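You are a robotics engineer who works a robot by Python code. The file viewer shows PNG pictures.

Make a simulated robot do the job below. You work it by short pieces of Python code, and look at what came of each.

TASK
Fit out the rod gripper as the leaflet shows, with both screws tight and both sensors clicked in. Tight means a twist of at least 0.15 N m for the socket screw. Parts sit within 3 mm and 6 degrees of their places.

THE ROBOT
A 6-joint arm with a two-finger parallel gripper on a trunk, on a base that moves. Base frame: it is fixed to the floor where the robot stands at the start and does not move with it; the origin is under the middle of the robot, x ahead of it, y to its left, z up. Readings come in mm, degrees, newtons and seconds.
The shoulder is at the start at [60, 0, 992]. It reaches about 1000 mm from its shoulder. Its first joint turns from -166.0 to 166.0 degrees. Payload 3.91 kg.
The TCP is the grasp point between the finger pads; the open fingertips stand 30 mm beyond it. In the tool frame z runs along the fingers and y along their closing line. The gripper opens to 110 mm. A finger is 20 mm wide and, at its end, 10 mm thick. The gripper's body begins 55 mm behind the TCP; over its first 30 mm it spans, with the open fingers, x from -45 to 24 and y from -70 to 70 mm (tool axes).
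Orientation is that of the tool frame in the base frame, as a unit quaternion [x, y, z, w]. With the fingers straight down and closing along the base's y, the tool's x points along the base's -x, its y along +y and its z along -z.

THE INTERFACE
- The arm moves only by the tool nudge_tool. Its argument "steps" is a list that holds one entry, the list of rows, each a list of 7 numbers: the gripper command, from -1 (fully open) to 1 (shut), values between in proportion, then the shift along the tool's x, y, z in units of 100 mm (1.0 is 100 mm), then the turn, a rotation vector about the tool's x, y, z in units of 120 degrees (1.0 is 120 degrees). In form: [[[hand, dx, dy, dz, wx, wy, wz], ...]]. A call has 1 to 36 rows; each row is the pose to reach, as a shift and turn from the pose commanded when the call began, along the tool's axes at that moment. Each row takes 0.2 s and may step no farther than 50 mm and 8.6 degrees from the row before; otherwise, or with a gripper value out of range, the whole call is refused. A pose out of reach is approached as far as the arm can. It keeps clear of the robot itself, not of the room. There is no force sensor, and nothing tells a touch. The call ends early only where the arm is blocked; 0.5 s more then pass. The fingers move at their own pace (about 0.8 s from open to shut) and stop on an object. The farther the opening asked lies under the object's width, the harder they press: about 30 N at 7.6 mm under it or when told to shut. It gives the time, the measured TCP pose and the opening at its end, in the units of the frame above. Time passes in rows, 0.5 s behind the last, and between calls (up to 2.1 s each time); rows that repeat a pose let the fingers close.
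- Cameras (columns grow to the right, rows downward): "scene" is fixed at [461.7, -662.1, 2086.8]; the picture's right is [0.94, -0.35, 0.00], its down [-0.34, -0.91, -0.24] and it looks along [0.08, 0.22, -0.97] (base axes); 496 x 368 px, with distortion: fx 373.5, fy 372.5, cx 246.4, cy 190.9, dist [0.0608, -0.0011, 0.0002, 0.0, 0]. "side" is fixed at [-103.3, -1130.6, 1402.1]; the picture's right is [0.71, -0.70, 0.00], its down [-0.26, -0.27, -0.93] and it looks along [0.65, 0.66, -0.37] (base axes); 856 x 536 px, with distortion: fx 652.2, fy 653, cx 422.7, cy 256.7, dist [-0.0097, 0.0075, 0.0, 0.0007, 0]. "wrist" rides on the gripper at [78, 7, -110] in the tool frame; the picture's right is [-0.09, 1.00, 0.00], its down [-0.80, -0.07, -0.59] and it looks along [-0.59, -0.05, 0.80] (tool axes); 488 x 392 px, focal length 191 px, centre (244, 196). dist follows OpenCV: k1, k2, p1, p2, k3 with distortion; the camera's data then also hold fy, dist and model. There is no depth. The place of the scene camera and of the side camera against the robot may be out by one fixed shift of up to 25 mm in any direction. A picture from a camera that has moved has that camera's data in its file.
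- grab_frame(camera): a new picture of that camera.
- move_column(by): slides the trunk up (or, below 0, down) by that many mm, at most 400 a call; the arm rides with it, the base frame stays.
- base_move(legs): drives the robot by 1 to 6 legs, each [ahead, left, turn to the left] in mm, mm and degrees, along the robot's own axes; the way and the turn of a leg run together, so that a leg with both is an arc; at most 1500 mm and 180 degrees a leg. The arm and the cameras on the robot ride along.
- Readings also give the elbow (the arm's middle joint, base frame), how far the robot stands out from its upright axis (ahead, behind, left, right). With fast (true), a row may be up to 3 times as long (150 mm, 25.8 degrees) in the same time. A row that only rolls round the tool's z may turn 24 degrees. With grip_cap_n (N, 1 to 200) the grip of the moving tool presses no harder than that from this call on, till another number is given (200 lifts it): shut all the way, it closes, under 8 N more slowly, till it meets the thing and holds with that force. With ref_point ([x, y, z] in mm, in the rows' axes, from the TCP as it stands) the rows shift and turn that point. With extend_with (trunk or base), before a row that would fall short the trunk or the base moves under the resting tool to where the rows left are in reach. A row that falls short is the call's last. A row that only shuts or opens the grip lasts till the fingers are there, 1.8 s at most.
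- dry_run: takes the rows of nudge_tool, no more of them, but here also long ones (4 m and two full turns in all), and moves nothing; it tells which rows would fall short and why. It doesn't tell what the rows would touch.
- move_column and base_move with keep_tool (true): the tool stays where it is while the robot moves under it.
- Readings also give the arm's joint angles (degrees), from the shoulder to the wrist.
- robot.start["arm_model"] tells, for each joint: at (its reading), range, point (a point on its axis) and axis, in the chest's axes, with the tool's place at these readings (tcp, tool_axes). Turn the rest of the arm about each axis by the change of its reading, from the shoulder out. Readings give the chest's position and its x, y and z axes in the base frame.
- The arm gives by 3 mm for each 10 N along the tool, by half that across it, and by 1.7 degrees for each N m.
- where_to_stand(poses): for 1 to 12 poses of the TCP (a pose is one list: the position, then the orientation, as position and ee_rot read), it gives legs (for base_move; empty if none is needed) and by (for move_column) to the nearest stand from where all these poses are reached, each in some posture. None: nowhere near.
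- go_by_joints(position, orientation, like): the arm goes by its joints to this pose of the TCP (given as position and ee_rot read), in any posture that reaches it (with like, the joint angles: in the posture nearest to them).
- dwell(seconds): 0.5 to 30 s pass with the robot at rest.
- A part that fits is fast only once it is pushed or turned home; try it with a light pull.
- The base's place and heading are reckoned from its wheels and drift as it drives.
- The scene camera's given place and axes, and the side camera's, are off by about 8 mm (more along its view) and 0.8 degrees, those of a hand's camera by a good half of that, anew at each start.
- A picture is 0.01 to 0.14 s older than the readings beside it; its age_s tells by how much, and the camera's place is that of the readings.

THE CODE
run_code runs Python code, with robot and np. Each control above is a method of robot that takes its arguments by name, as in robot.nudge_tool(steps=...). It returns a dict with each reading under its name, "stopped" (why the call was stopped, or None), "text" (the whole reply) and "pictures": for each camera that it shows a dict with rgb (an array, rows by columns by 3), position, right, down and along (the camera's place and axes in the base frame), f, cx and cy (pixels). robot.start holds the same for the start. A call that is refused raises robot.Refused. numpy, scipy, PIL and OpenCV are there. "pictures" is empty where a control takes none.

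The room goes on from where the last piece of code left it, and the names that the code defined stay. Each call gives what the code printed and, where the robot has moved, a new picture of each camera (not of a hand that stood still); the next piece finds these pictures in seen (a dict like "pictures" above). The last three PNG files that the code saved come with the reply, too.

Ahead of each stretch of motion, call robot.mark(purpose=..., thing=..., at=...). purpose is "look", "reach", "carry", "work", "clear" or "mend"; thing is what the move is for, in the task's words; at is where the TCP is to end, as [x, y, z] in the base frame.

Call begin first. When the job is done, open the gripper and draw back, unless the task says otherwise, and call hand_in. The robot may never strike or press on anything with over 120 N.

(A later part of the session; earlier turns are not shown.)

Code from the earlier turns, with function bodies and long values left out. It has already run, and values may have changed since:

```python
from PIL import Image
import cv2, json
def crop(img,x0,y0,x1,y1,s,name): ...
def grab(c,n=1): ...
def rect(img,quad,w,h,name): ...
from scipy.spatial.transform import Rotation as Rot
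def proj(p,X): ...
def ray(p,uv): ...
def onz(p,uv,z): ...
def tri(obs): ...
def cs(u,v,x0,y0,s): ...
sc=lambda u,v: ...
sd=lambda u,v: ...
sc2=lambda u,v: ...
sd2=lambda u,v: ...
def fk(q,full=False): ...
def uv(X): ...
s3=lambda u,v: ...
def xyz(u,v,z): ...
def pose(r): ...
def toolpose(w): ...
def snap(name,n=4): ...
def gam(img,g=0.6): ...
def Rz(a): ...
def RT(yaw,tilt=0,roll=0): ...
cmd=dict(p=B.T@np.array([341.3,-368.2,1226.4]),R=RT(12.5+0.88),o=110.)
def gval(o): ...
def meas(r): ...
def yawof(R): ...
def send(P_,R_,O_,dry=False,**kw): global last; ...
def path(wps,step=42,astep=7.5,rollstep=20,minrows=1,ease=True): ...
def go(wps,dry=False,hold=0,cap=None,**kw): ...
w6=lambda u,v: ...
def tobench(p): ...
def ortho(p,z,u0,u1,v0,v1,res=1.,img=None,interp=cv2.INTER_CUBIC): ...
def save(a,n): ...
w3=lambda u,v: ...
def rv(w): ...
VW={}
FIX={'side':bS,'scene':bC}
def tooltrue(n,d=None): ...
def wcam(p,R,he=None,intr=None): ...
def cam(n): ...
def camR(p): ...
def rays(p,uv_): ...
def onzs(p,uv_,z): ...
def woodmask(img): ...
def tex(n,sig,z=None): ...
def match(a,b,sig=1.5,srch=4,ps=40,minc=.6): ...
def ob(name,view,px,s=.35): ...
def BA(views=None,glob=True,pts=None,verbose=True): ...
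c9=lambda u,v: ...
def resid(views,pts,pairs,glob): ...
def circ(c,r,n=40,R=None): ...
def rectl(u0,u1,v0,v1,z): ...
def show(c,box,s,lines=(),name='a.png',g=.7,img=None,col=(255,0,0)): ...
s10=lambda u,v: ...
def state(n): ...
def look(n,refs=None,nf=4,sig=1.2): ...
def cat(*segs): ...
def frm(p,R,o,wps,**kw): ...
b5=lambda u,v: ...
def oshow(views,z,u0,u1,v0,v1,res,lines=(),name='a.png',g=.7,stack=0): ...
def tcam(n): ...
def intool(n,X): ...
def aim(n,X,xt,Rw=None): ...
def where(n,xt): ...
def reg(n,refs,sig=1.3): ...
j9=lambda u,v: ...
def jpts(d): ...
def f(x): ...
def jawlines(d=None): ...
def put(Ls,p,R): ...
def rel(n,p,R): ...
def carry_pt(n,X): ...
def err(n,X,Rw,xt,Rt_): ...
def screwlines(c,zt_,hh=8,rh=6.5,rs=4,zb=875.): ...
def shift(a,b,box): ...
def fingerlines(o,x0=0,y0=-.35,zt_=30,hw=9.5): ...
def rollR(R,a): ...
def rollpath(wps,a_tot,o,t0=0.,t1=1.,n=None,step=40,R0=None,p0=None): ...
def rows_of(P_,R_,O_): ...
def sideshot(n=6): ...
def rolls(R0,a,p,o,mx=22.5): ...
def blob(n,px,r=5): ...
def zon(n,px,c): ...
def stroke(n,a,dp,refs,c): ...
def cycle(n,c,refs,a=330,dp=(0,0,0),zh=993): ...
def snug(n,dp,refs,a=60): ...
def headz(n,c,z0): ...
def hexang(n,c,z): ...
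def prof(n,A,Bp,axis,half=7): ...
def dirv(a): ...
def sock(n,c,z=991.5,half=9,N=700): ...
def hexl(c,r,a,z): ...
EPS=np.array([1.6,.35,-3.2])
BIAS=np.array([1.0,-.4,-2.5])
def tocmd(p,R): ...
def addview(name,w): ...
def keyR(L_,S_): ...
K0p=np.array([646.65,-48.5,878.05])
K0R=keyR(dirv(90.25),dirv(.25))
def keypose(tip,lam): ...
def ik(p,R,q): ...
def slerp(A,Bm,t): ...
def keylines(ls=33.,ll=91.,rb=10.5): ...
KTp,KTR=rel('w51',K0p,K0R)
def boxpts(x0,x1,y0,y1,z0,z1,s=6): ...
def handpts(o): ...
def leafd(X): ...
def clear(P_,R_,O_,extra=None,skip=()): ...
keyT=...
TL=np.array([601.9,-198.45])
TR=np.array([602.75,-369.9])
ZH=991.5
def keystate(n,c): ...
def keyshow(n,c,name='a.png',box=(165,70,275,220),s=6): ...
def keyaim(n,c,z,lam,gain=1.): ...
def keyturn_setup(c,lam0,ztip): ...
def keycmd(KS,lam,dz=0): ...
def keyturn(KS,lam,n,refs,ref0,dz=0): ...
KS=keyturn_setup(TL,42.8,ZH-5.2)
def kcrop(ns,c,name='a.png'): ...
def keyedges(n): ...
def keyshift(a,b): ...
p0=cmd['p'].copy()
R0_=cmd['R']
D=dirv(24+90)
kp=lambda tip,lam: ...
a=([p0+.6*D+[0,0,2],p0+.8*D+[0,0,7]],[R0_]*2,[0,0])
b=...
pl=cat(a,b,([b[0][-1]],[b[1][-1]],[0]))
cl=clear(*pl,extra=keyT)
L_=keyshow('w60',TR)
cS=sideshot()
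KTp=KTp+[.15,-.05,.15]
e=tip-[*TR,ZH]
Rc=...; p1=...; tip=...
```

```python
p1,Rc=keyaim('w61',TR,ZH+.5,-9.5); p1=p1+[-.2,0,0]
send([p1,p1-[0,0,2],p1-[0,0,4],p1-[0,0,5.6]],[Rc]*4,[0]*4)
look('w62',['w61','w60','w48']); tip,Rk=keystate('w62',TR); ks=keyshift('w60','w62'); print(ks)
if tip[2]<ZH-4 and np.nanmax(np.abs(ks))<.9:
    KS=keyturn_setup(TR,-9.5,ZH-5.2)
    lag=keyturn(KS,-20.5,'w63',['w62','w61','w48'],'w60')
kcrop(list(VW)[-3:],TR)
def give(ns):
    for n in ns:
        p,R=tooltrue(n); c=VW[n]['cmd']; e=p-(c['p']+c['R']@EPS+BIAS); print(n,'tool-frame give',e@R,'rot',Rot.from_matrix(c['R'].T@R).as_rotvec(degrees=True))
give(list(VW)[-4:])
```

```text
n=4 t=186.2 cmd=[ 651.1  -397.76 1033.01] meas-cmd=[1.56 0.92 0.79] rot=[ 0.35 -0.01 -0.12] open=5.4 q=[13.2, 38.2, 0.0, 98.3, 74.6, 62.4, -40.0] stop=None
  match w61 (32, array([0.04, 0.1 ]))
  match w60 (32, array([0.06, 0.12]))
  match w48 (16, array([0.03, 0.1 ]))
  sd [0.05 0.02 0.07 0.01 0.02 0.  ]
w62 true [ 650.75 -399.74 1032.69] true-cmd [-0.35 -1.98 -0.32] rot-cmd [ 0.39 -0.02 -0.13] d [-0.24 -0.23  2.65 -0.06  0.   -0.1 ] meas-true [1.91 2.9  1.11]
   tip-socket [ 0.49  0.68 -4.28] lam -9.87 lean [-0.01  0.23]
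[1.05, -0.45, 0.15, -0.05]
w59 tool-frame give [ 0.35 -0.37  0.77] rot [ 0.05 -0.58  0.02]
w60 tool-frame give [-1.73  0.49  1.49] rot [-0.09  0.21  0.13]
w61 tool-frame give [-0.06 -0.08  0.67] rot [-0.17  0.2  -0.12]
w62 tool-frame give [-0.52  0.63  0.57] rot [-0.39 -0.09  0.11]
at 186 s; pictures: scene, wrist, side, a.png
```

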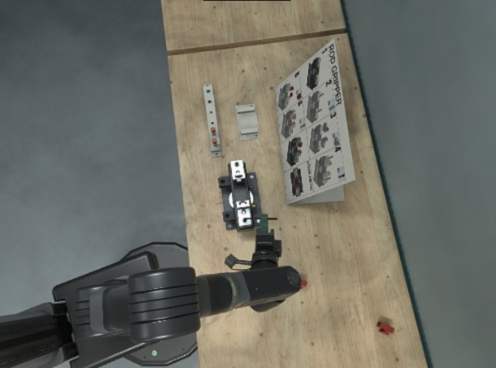

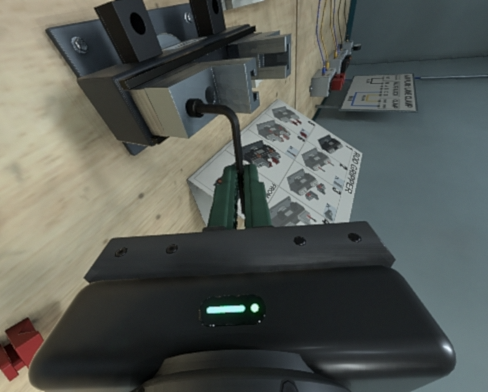

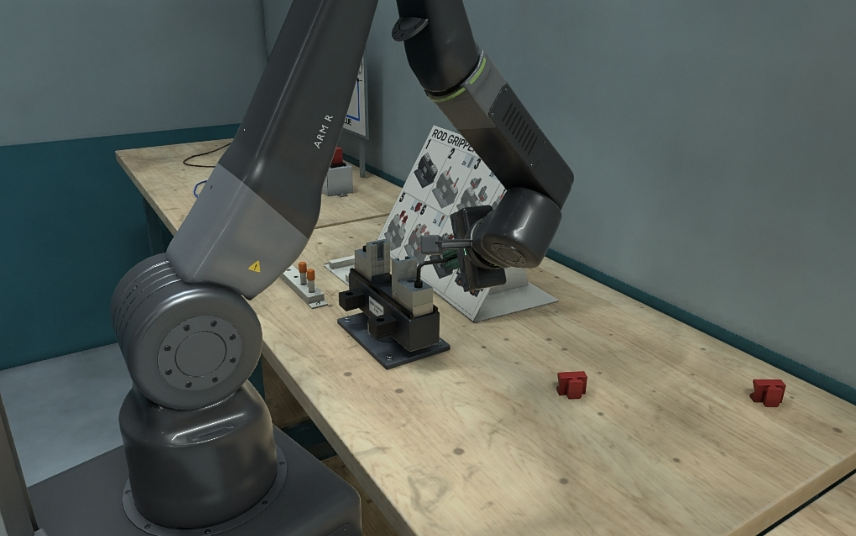

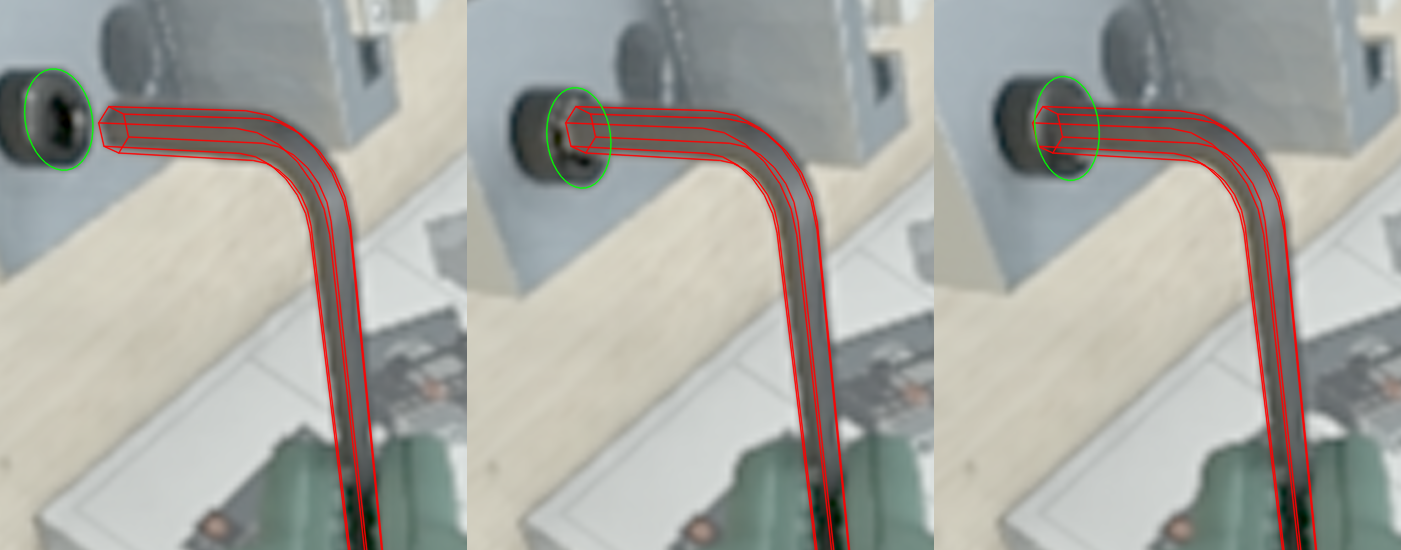

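```python
KS=keyturn_setup(TR,-9.5,ZH-4.4); KS['dp']=KS['dp']+[-.3,-.3,-.3]
lag=keyturn(KS,-20.5,'w63',['w62','w61','w48','w41'],'w60')
give(['w62','w63'])
if lag<1.9: 
    lag=keyturn(KS,-26,'w64',['w63','w62','w48','w41'],'w60'); give(['w64'])
kcrop(list(VW)[-3:],TR)
```

```text
n=4 t=187.3 cmd=[ 644.6  -407.03 1032.71] meas-cmd=[0.99 1.45 1.09] rot=[ 0.21 -0.37  0.17] open=5.4 q=[14.7, 35.7, 0.0, 104.2, 82.9, 55.5, -42.8] stop=None
  match w62 (22, array([0.03, 0.11]))
  match w61 (22, array([0.03, 0.09]))
  match w48 (21, array([0.04, 0.08]))
  match w41 (13, array([0.05, 0.12]))
  sd [0.07 0.13 0.14 0.04 0.03 0.02]
w63 true [ 644.1  -407.79 1032.21] true-cmd [-0.49 -0.75 -0.5 ] rot-cmd [ 0.18 -0.46  0.16] d [ 0.69  0.43  1.4  -0.02 -0.04 -0.03] meas-true [1.48 2.2  1.59]
   tip-socket [ 0.66  0.76 -5.2 ] lam -20.58 lean [0.43 0.01]
   aim -20.5 grip angle -19.68 lag 0.78 mm, yaw lag -0.08, key shift px [0.07, 0.2, -0.25, 0.45]
w62 tool-frame give [-0.52  0.63  0.57] rot [-0.39 -0.09  0.11]
w63 tool-frame give [-0.33  0.93  1.46] rot [-0.33 -0.04 -0.4 ]
n=2 t=188.1 cmd=[ 640.88 -411.03 1032.71] meas-cmd=[2.59 2.52 0.49] rot=[ 0.18 -0.36  0.15] open=5.4 q=[15.2, 34.5, 0.0, 107.1, 87.8, 52.4, -44.5] stop=None
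  match w63 (27, array([0.02, 0.05]))
  match w62 (20, array([0.03, 0.13]))
  match w48 (23, array([0.02, 0.07]))
  match w41 (15, array([0.06, 0.24]))
  sd [0.05 0.11 0.11 0.03 0.03 0.01]
w64 true [ 640.69 -411.37 1032.19] true-cmd [-0.19 -0.34 -0.53] rot-cmd [ 0.25 -0.37  0.27] d [ 0.38  0.12  1.29 -0.01 -0.05  0.06] meas-true [2.78 2.86 1.01]
   tip-socket [ 0.99  0.91 -5.08] lam -25.97 lean [0.33 0.08]
   aim -26 grip angle -24.78 lag 1.15 mm, yaw lag 0.03, key shift px [-0.18, 0.25, 0.08, 0.8]
w64 tool-frame give [-0.52  1.1   1.81] rot [-0.38  0.12 -0.33]
at 188 s; pictures: scene, wrist, side, a.png
```

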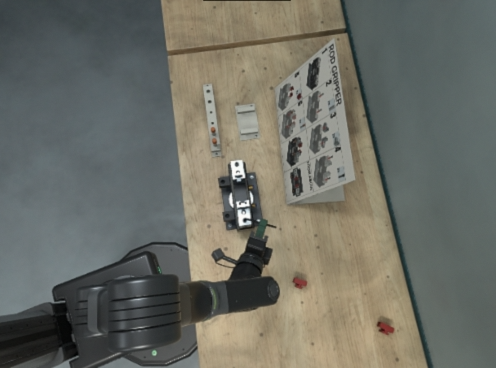

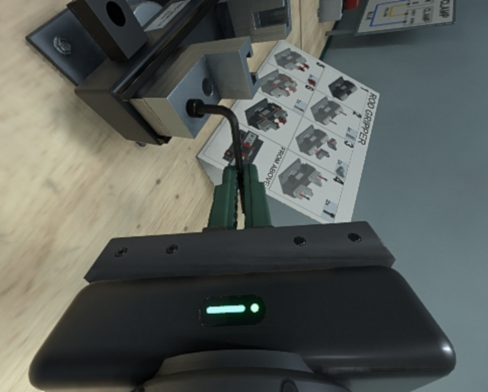

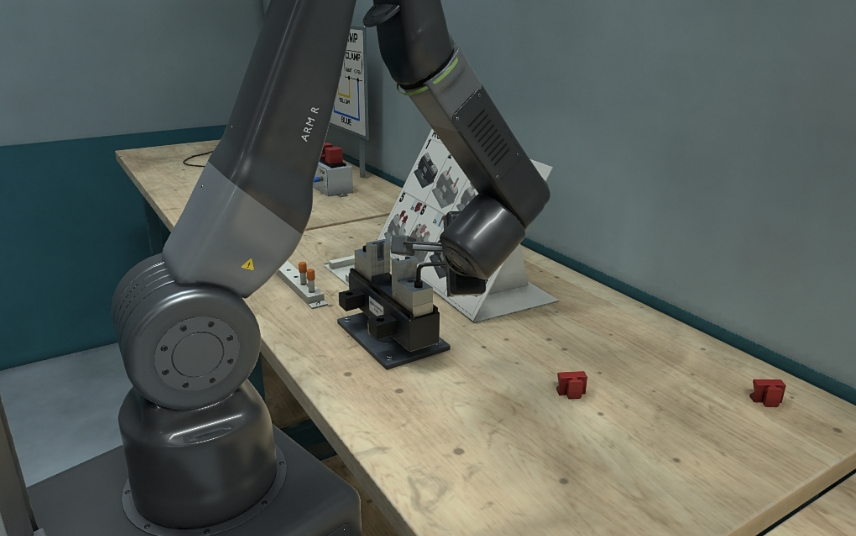

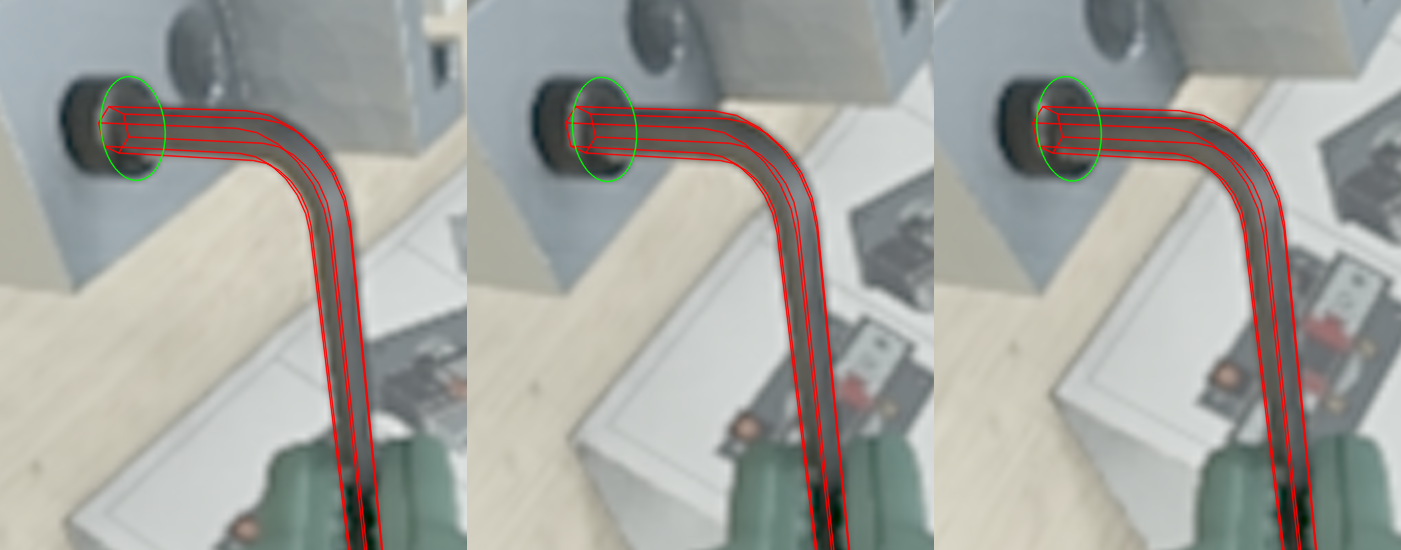

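```python
lag=keyturn(KS,-33,'w65',['w64','w63','w48','w41'],'w60'); give(['w65'])
if lag>1.2:
    lag2=keyturn(KS,-29.5,'w66',['w65','w64','w48','w41'],'w60'); give(['w66'])
kcrop(list(VW)[-3:],TR)
```

```text
n=3 t=188.9 cmd=[ 635.62 -415.57 1032.71] meas-cmd=[ 2.09  2.1  -0.21] rot=[ 0.15 -0.33  0.21] open=5.4 q=[15.7, 33.1, 0.0, 110.8, 94.8, 48.5, -47.6] stop=None
  match w64 (28, array([0.03, 0.11]))
  match w63 (24, array([0.04, 0.06]))
  match w48 (23, array([0.04, 0.04]))
  match w41 (14, array([0.03, 0.17]))
  sd [0.04 0.09 0.11 0.03 0.02 0.01]
w65 true [ 635.43 -415.55 1032.22] true-cmd [-0.19  0.03 -0.49] rot-cmd [ 0.18 -0.32  0.29] d [ 0.7   1.12  1.79  0.15  0.04 -0.02] meas-true [2.27 2.07 0.28]
   tip-socket [ 1.11  0.9  -5.03] lam -32.95 lean [0.29 0.02]
   aim -33 grip angle -31.62 lag 1.31 mm, yaw lag 0.05, key shift px [-0.25, 0.07, -0.65, 0.93]
w65 tool-frame give [-0.38  1.23  1.94] rot [-0.32  0.16 -0.29]
n=2 t=189.6 cmd=[ 638.32 -413.38 1032.71] meas-cmd=[1.33 0.85 0.99] rot=[ 0.03  0.25 -0.38] open=5.4 q=[15.5, 33.6, 0.0, 109.1, 91.0, 50.0, -45.2] stop=None
  match w65 (31, array([0.02, 0.07]))
  match w64 (30, array([0.03, 0.06]))
  match w48 (24, array([0.03, 0.06]))
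  match w41 (15, array([0.02, 0.11]))
  sd [0.04 0.08 0.09 0.02 0.02 0.01]
w66 true [ 637.57 -415.07 1031.71] true-cmd [-0.75 -1.69 -1.  ] rot-cmd [ 0.06  0.21 -0.34] d [ 0.64 -1.14  0.7  -0.02 -0.03 -0.03] meas-true [2.08 2.54 1.99]
   tip-socket [ 0.54 -0.37 -5.34] lam -30.08 lean [-0.24 -0.1 ]
   aim -29.5 grip angle -30.01 lag -0.49 mm, yaw lag -0.58, key shift px [0.4, -0.48, -0.08, 0.3]
w66 tool-frame give [-0.71 -0.05  0.74] rot [ 0.05 -0.19  0.35]
at 190 s; pictures: scene, wrist, side, a.png
```

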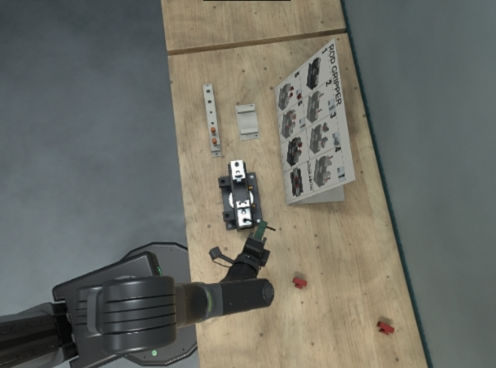

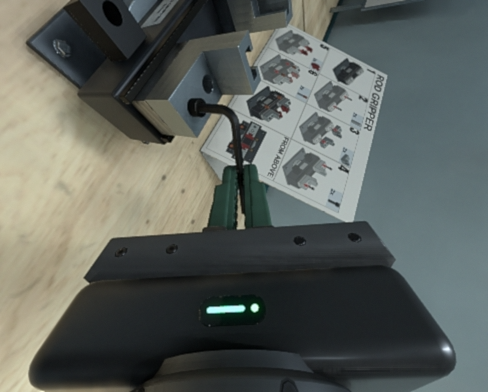

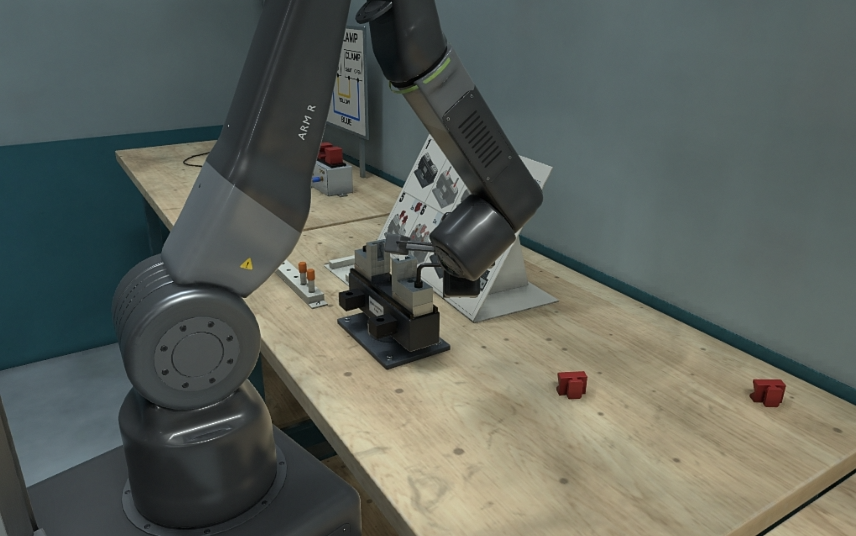

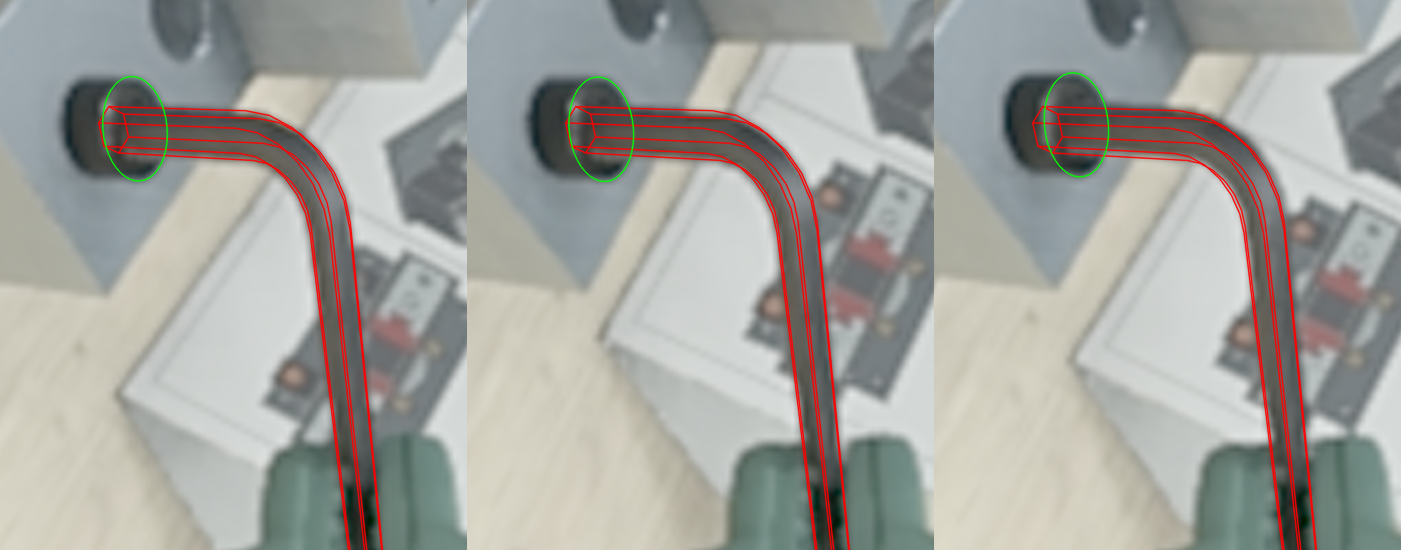

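```python
p0=cmd['p'].copy(); R0_=cmd['R']
Rr=K0R@KTR.T; pr=K0p+[0,0,.6]-Rr@KTp
robot.mark(purpose='carry',thing='hex key, back to its rest',at=xyz(*pr).tolist())
pc=pr-(tooltrue('w51')[0]-VW['w51']['cmd']['p'])*.6-(Rr@EPS+BIAS)*.4
a=([p0+[0,0,2.5],p0+[0,0,8]],[R0_]*2,[0,0])
k1=kp([622,-335,1040],-5); k2=kp([640,-215,1040],25)
b=frm(a[0][-1],R0_,0,[(p0+[0,0,24],R0_,0),k1,k2,((660,-75,1030),slerp(k2[1],Rr,.5),0),(pc+[2,-6,58],slerp(k2[1],Rr,.94),0),(pc+[0,0,20],Rr,0),(pc+[0,0,5],Rr,0)],step=40,astep=7.5)
pl=cat(a,b,([pc+[0,0,1.5],pc],[Rr]*2,[0,0])); cl=clear(*pl,extra=keyT); print(len(cl),cl); send(*pl,dry=True)
assert min(c[0] for c in cl[2:-4])>10
send(*pl)
look('w67',['w51','w50','w5']); p,R=tooltrue('w67'); print('key origin - rest',p+R@KTp-K0p)
show('w67',(180,85,275,220),7,put(keylines(),K0p,K0R),g=.45)
```

```text
27 [(4.8, 'held', 'jawR'), (10.3, 'held', 'jawR'), (29.2, 'held', 'jawR'), (33.8, 'held', 'upR'), (28.3, 'held', 'upR'), (25.9, 'held', 'upR'), (27.6, 'held', 'upR'), (37.6, 'held', 'upL'), (31.0, 'held', 'upL'), (37.2, 'held', 'upL'), (47.6, 'held', 'upL'), (46.6, 'held', 'jawL'), (43.1, 'held', 'jawL'), (45.3, 'held', 'jawL'), (52.6, 'held', 'jawL'), (59.8, 'held', 'body'), (67.6, 'held', 'body'), (78.0, 'held', 'body'), (87.1, 'cam', 'upL'), (82.9, 'held', 'rest1'), (74.6, 'held', 'rest1'), (65.2, 'held', 'rest1'), (46.0, 'tips', 'rest2'), (11.7, 'tips', 'rest2'), (3.7, 'tips', 'rest2'), (3.7, 'tips', 'rest2'), (2.8, 'held', 'rest1')]
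27 every row is in reach
n=27 t=195.1 cmd=[634.2    5.77 899.85] meas-cmd=[-0.55  1.03  0.95] rot=[ 0.22 -0.06  0.11] open=5.4 q=[-52.5, 66.2, 0.0, 66.0, -42.4, 42.7, 6.4] stop=None
  match w51 (15, array([0.01, 0.03]))
  match w50 (14, array([0.04, 0.08]))
  match w5 (8, array([0.09, 0.14]))
  sd [0.03 0.04 0.09 0.02 0.05 0.02]
w67 true [633.12   3.93 900.69] true-cmd [-1.07 -1.84  0.84] rot-cmd [ 0.19 -0.17 -0.  ] d [-0.7  -0.8  -0.11  0.04 -0.1  -0.02] meas-true [0.52 2.88 0.11]
key origin - rest [-0.43  0.57  0.76]
at 195 s; pictures: scene, wrist, side, a.png
```

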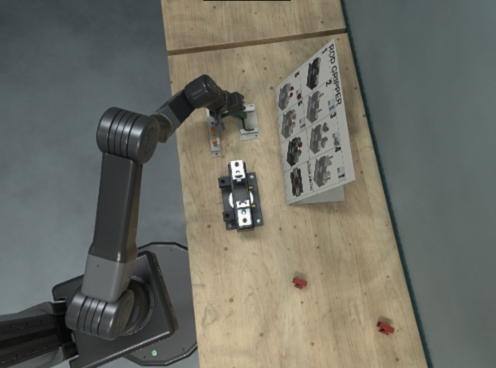

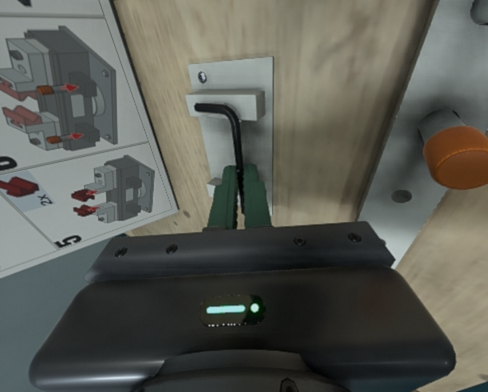

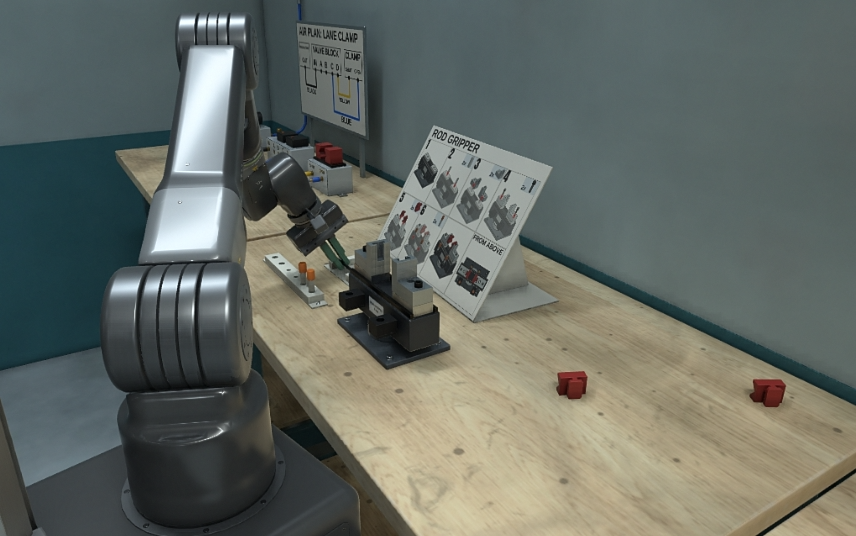

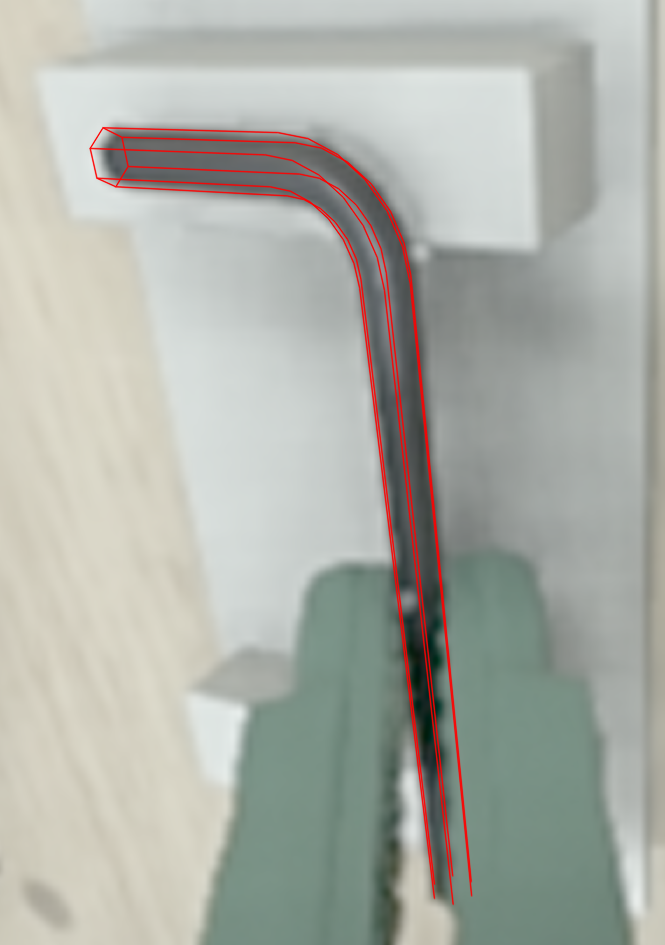

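```python
sc=cam('scene'); sc['rgb']=grab('scene',6)['rgb']; sd=sideshot(6)
a=show(sd,(0,0,856,536),1.5,name='a.png')
b=show(sc,(0,0,496,368),2.5,name='b.png')
c=show('w67',(0,0,488,392),2,name='c.png')
for n in VW: print(n, np.round(tooltrue(n)[0]), round(yawof(tooltrue(n)[1])))
```

```text
w1 [ 414. -285. 1226.] 13
w2 [535.  64. 985.] 0
w3 [542.  77. 911.] 0
w4 [542.  75. 911.] 0
w5 [ 603. -219. 1028.] 0
w6 [ 603. -224. 1016.] 0
w7 [ 603. -222. 1004.] 0
w8 [ 603. -223.  993.] 0
w9 [ 603. -223.  993.] 0
w10 [541. 113. 909.] 0
w11 [540. 115. 910.] 0
w12 [ 604. -348. 1017.] 0
w13 [ 602. -346. 1004.] 0
w14 [ 602. -345.  993.] 0
w15 [ 895. -580.  959.] 43
w16 [ 898. -577.  894.] 40
w17 [ 605. -224. 1021.] -90
w18 [ 603. -226. 1014.] -90
w19 [ 603. -226. 1003.] -90
w20 [ 602. -225.  997.] -90
w21 [ 853. -709.  897.] -33
w22 [ 853. -712.  896.] -33
w23 [ 602. -341. 1016.] -89
w24 [ 603. -343. 1007.] -90
w25 [ 603. -343.  999.] -90
w26 [542.  -3. 926.] 0
w27 [540.  -5. 926.] 0
w28 [ 604. -198. 1061.] -152
w29 [ 604. -198. 1024.] -152
w30 [ 603. -197. 1023.] -114
w31 [ 604. -200. 1020.] -144
w32 [ 603. -196. 1019.] -114
w33 [ 603. -197. 1018.] -114
w34 [ 603. -196. 1019.] -114
w35 [ 603. -197. 1020.] -114
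w35b [ 603. -197. 1020.] -114
w36 [ 605. -197. 1020.] -114
w37a [ 602. -198. 1018.] -114
w37b [ 603. -198. 1019.] -114
w38 [ 602. -198. 1030.] -114
w39 [539.  35. 925.] 0
w40 [539.  35. 925.] 0
w41 [ 607. -371. 1057.] -164
w42 [ 604. -370. 1022.] -164
w43 [ 604. -369. 1021.] -130
w44 [ 605. -368. 1019.] -130
w45 [ 605. -368. 1019.] -130
w46 [ 605. -368. 1019.] -130
w47 [ 604. -369. 1020.] -130
w48 [ 634. -434.  969.] -65
w49 [ 643. -141.  968.] 55
w50 [624.   4. 917.] 90
w51 [634.   3. 900.] 90
w52 [ 655. -178. 1046.] 43
w53 [ 654. -180. 1038.] 43
w54 [ 654. -179. 1032.] 43
w55 [ 656. -186. 1032.] 35
w56 [ 657. -190. 1032.] 30
w57 [ 657. -194. 1032.] 26
w58 [ 657. -199. 1032.] 21
w59 [ 658. -197. 1032.] 24
w60 [ 652. -399. 1045.] -9
w61 [ 649. -400. 1038.] -9
w62 [ 651. -400. 1033.] -10
w63 [ 644. -408. 1032.] -20
w64 [ 641. -411. 1032.] -26
w65 [ 635. -416. 1032.] -33
w66 [ 638. -415. 1032.] -30
w67 [633.   4. 901.] 90
at 195 s; pictures: a.png, b.png, c.png
```

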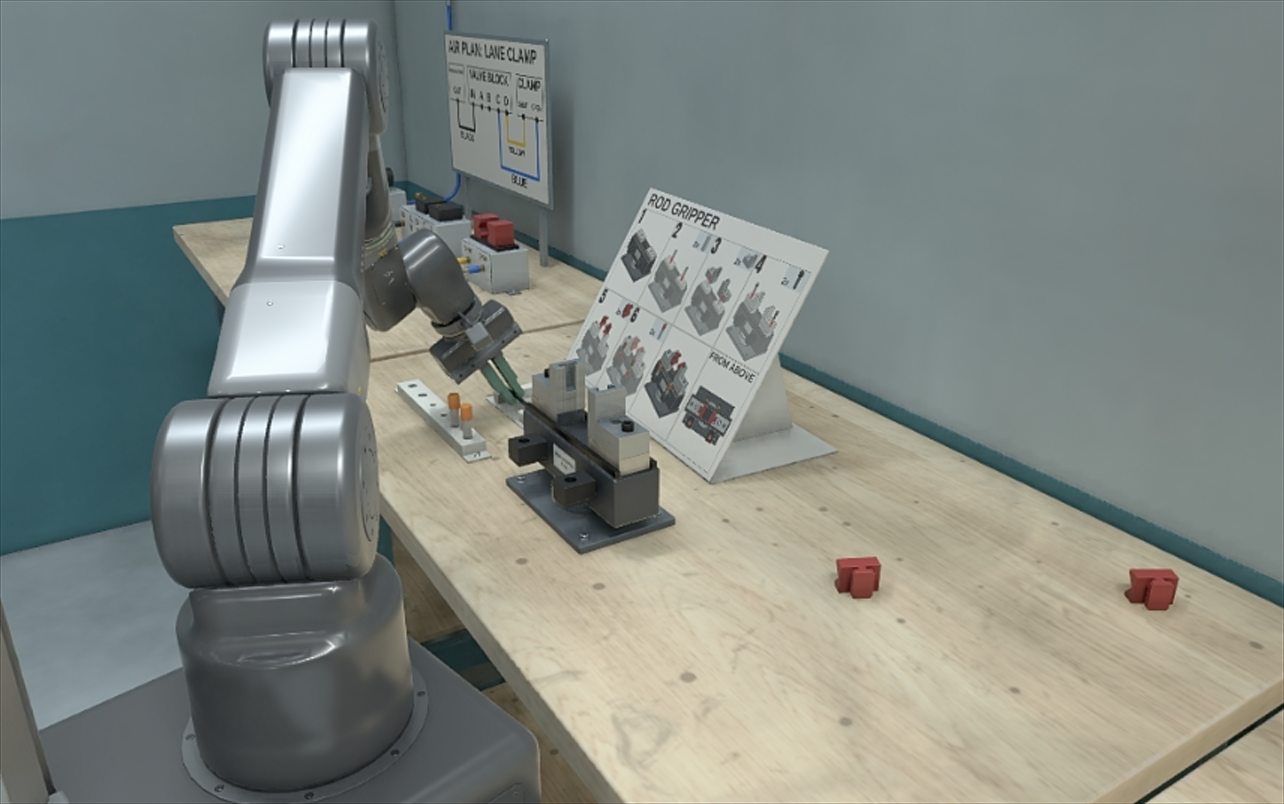

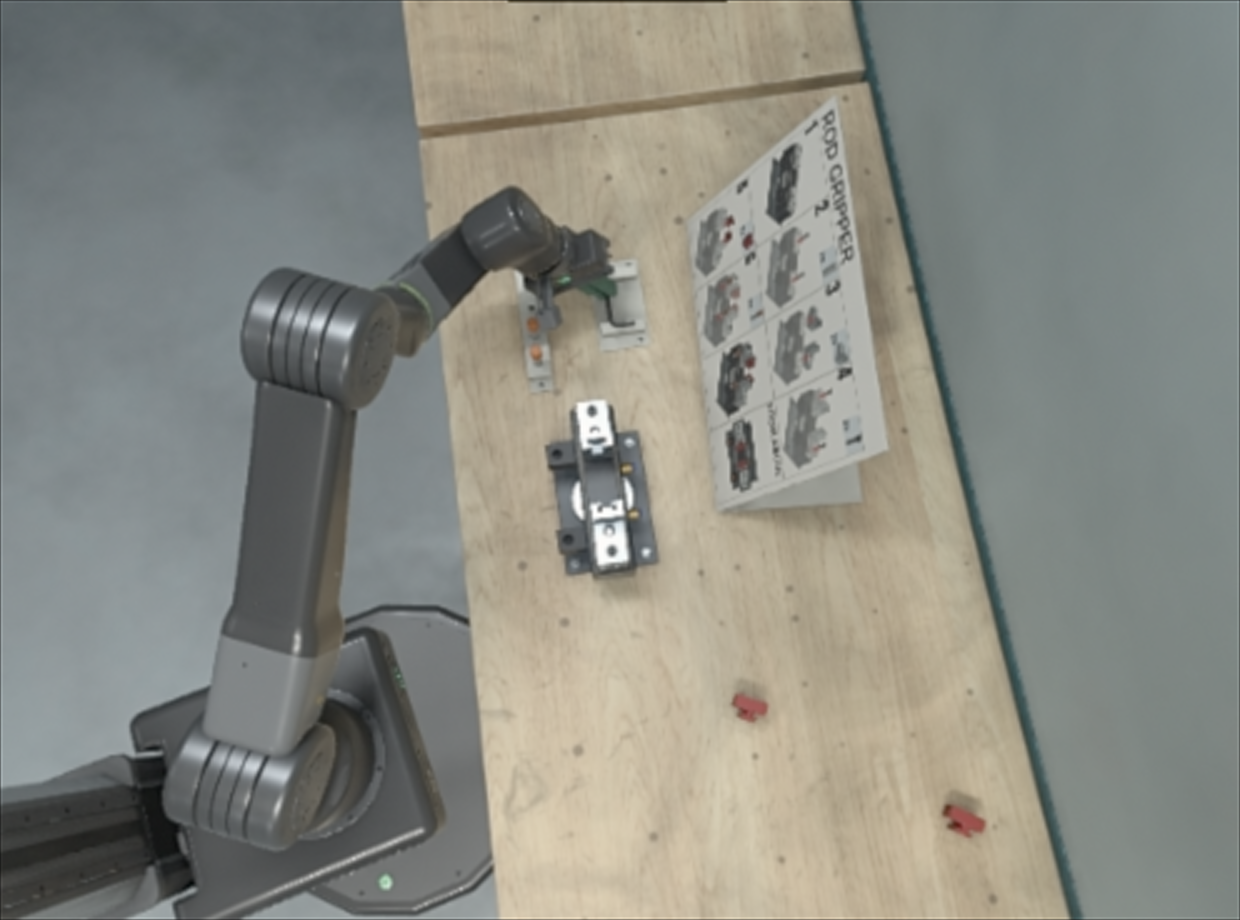

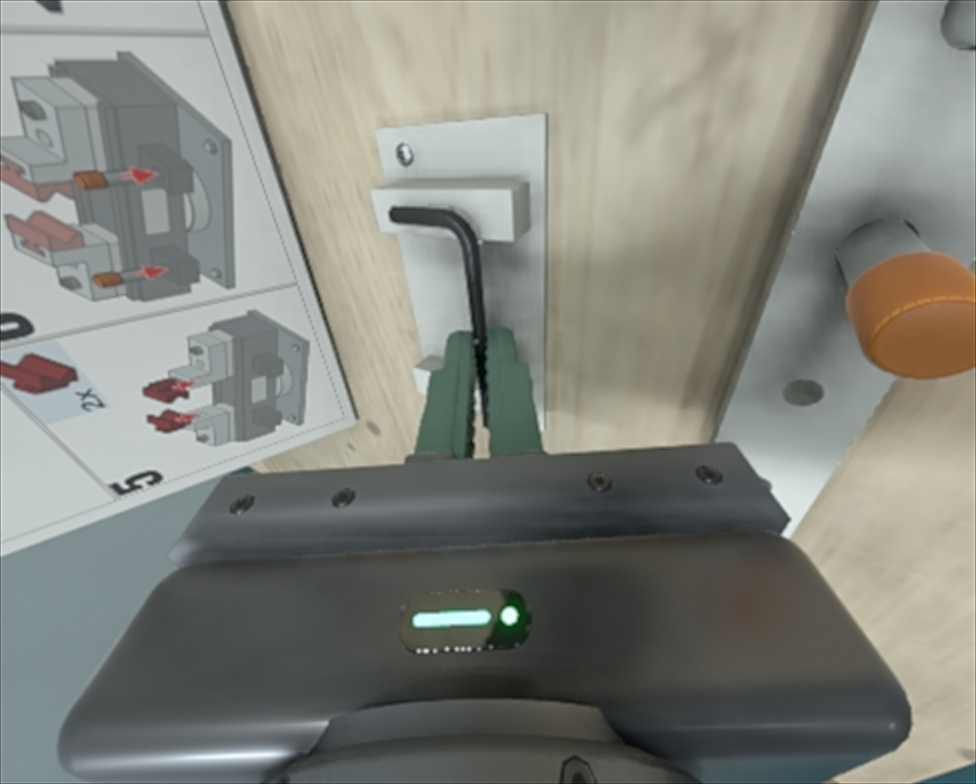

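```python
PA=np.array([745.5,-563.2,880]); PB=np.array([970.1,-723.5,880])
def vis(X,minsz=0):
    out=[]
    for n in list(VW)+list(FIX):
        c=cam(n); pc=(np.asarray(X)-c['position'])@camR(c).T
        if pc[2]<=10: continue
        q=proj(c,X)[0]; H,W=c['rgb'].shape[:2]
        if 5<q[0]<W-5 and 5<q[1]<H-5: out.append((n,np.round(q),round(c['f']/pc[2],2)))
    return out
print(vis(PA)); print(vis(PB))
def crops(X,names,half=40,size=420,lines=(),name='a.png',g=.6,cols=3):
    ims=[]
    for n in names:
        c=cam(n) if isinstance(n,str) else n
        pc=(np.asarray(X)-c['position'])@camR(c).T; q=proj(c,X)[0]; h=max(6,int(round(half*c['f']/pc[2])))
        x0,y0=int(round(q[0]))-h,int(round(q[1]))-h
        im=show(c,(x0,y0,x0+2*h,y0+2*h),size/(2*h),lines,name=None,g=g); im=cv2.resize(im,(size,size))
        cv2.putText(im,(n if isinstance(n,str) else '')+f' {x0},{y0} s{size/(2*h):.2f}',(4,14),0,.45,(255,255,0)); ims.append(im)
    while len(ims)%cols: ims.append(ims[0]*0)
    Image.fromarray(np.vstack([np.hstack(ims[i:i+cols]) for i in range(0,len(ims),cols)])).save(name)
crops(PA,[sd,sc,'w5','w15','w16','w41'],name='a.png')
crops(PB,[sd,sc]+[n for n,_,_ in sorted(vis(PB),key=lambda x:-x[2])[:4]],name='b.png')
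```

```text
[('w1', array([135., 204.]), np.float64(0.33)), ('w5', array([ 63., 222.]), np.float64(0.54)), ('w6', array([ 60., 227.]), np.float64(0.56)), ('w7', array([ 54., 233.]), np.float64(0.57)), ('w8', array([ 49., 237.]), np.float64(0.59)), ('w9', array([ 49., 237.]), np.float64(0.59)), ('w12', array([128., 222.]), np.float64(0.56)), ('w13', array([123., 229.]), np.float64(0.58)), ('w14', array([120., 233.]), np.float64(0.59)), ('w15', array([387.,   8.]), np.float64(1.4)), ('w17', array([313., 272.]), np.float64(0.43)), ('w18', array([315., 275.]), np.float64(0.44)), ('w19', array([317., 280.]), np.float64(0.45)), ('w20', array([319., 282.]), np.float64(0.45)), ('w23', array([323., 240.]), np.float64(0.51)), ('w24', array([325., 243.]), np.float64(0.53)), ('w25', array([328., 247.]), np.float64(0.54)), ('w30', array([385., 251.]), np.float64(0.47)), ('w32', array([386., 253.]), np.float64(0.48)), ('w33', array([388., 253.]), np.float64(0.48)), ('w34', array([387., 253.]), np.float64(0.48)), ('w35', array([385., 252.]), np.float64(0.48)), ('w35b', array([385., 252.]), np.float64(0.48)), ('w36', array([384., 251.]), np.float64(0.48)), ('w37a', array([386., 252.]), np.float64(0.48)), ('w37b', array([386., 251.]), np.float64(0.48)), ('w38', array([383., 247.]), np.float64(0.47)), ('w41', array([426.,  36.]), np.float64(0.86)), ('w42', array([455.,  29.]), np.float64(0.99)), ('w43', array([407., 157.]), np.float64(0.7)), ('w44', array([407., 159.]), np.float64(0.7)), ('w45', array([408., 159.]), np.float64(0.7)), ('w46', array([408., 157.]), np.float64(0.7)), ('w47', array([407., 158.]), np.float64(0.7)), ('w48', array([280., 243.]), np.float64(0.63)), ('w60', array([ 23., 343.]), np.float64(1.07)), ('w61', array([ 30., 344.]), np.float64(1.06)), ('w62', array([ 32.,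 349.]), np.float64(1.08)), ('w63', array([ 88., 323.]), np.float64(0.88)), ('w64', array([109., 311.]), np.float64(0.81)), ('w65', array([133., 296.]), np.float64(0.73)), ('w66', array([126., 301.]), np.float64(0.76)), ('side', array([571., 378.]), np.float64(0.69)), ('scene', array([299., 281.]), np.float64(0.33))]
[('w1', array([101., 246.]), np.float64(0.27)), ('w5', array([ 59., 289.]), np.float64(0.39)), ('w6', array([ 57., 293.]), np.float64(0.39)), ('w7', array([ 53., 299.]), np.float64(0.4)), ('w8', array([ 49., 303.]), np.float64(0.41)), ('w9', array([ 49., 303.]), np.float64(0.41)), ('w12', array([106., 291.]), np.float64(0.4)), ('w13', array([101., 297.]), np.float64(0.41)), ('w14', array([ 99., 301.]), np.float64(0.41)), ('w15', array([ 72., 122.]), np.float64(1.06)), ('w16', array([  6., 155.]), np.float64(1.45)), ('w17', array([386., 300.]), np.float64(0.36)), ('w18', array([389., 304.]), np.float64(0.36)), ('w19', array([392., 308.]), np.float64(0.37)), ('w20', array([396., 309.]), np.float64(0.38)), ('w21', array([295., 260.]), np.float64(0.9)), ('w22', array([298., 260.]), np.float64(0.91)), ('w23', array([406., 279.]), np.float64(0.41)), ('w24', array([410., 281.]), np.float64(0.42)), ('w25', array([414., 286.]), np.float64(0.43)), ('w48', array([336., 308.]), np.float64(0.44)), ('w65', array([181., 363.]), np.float64(0.46)), ('w66', array([174., 376.]), np.float64(0.48)), ('side', array([767., 387.]), np.float64(0.7)), ('scene', array([385., 327.]), np.float64(0.34))]
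at 195 s; pictures: a.png, b.png
```

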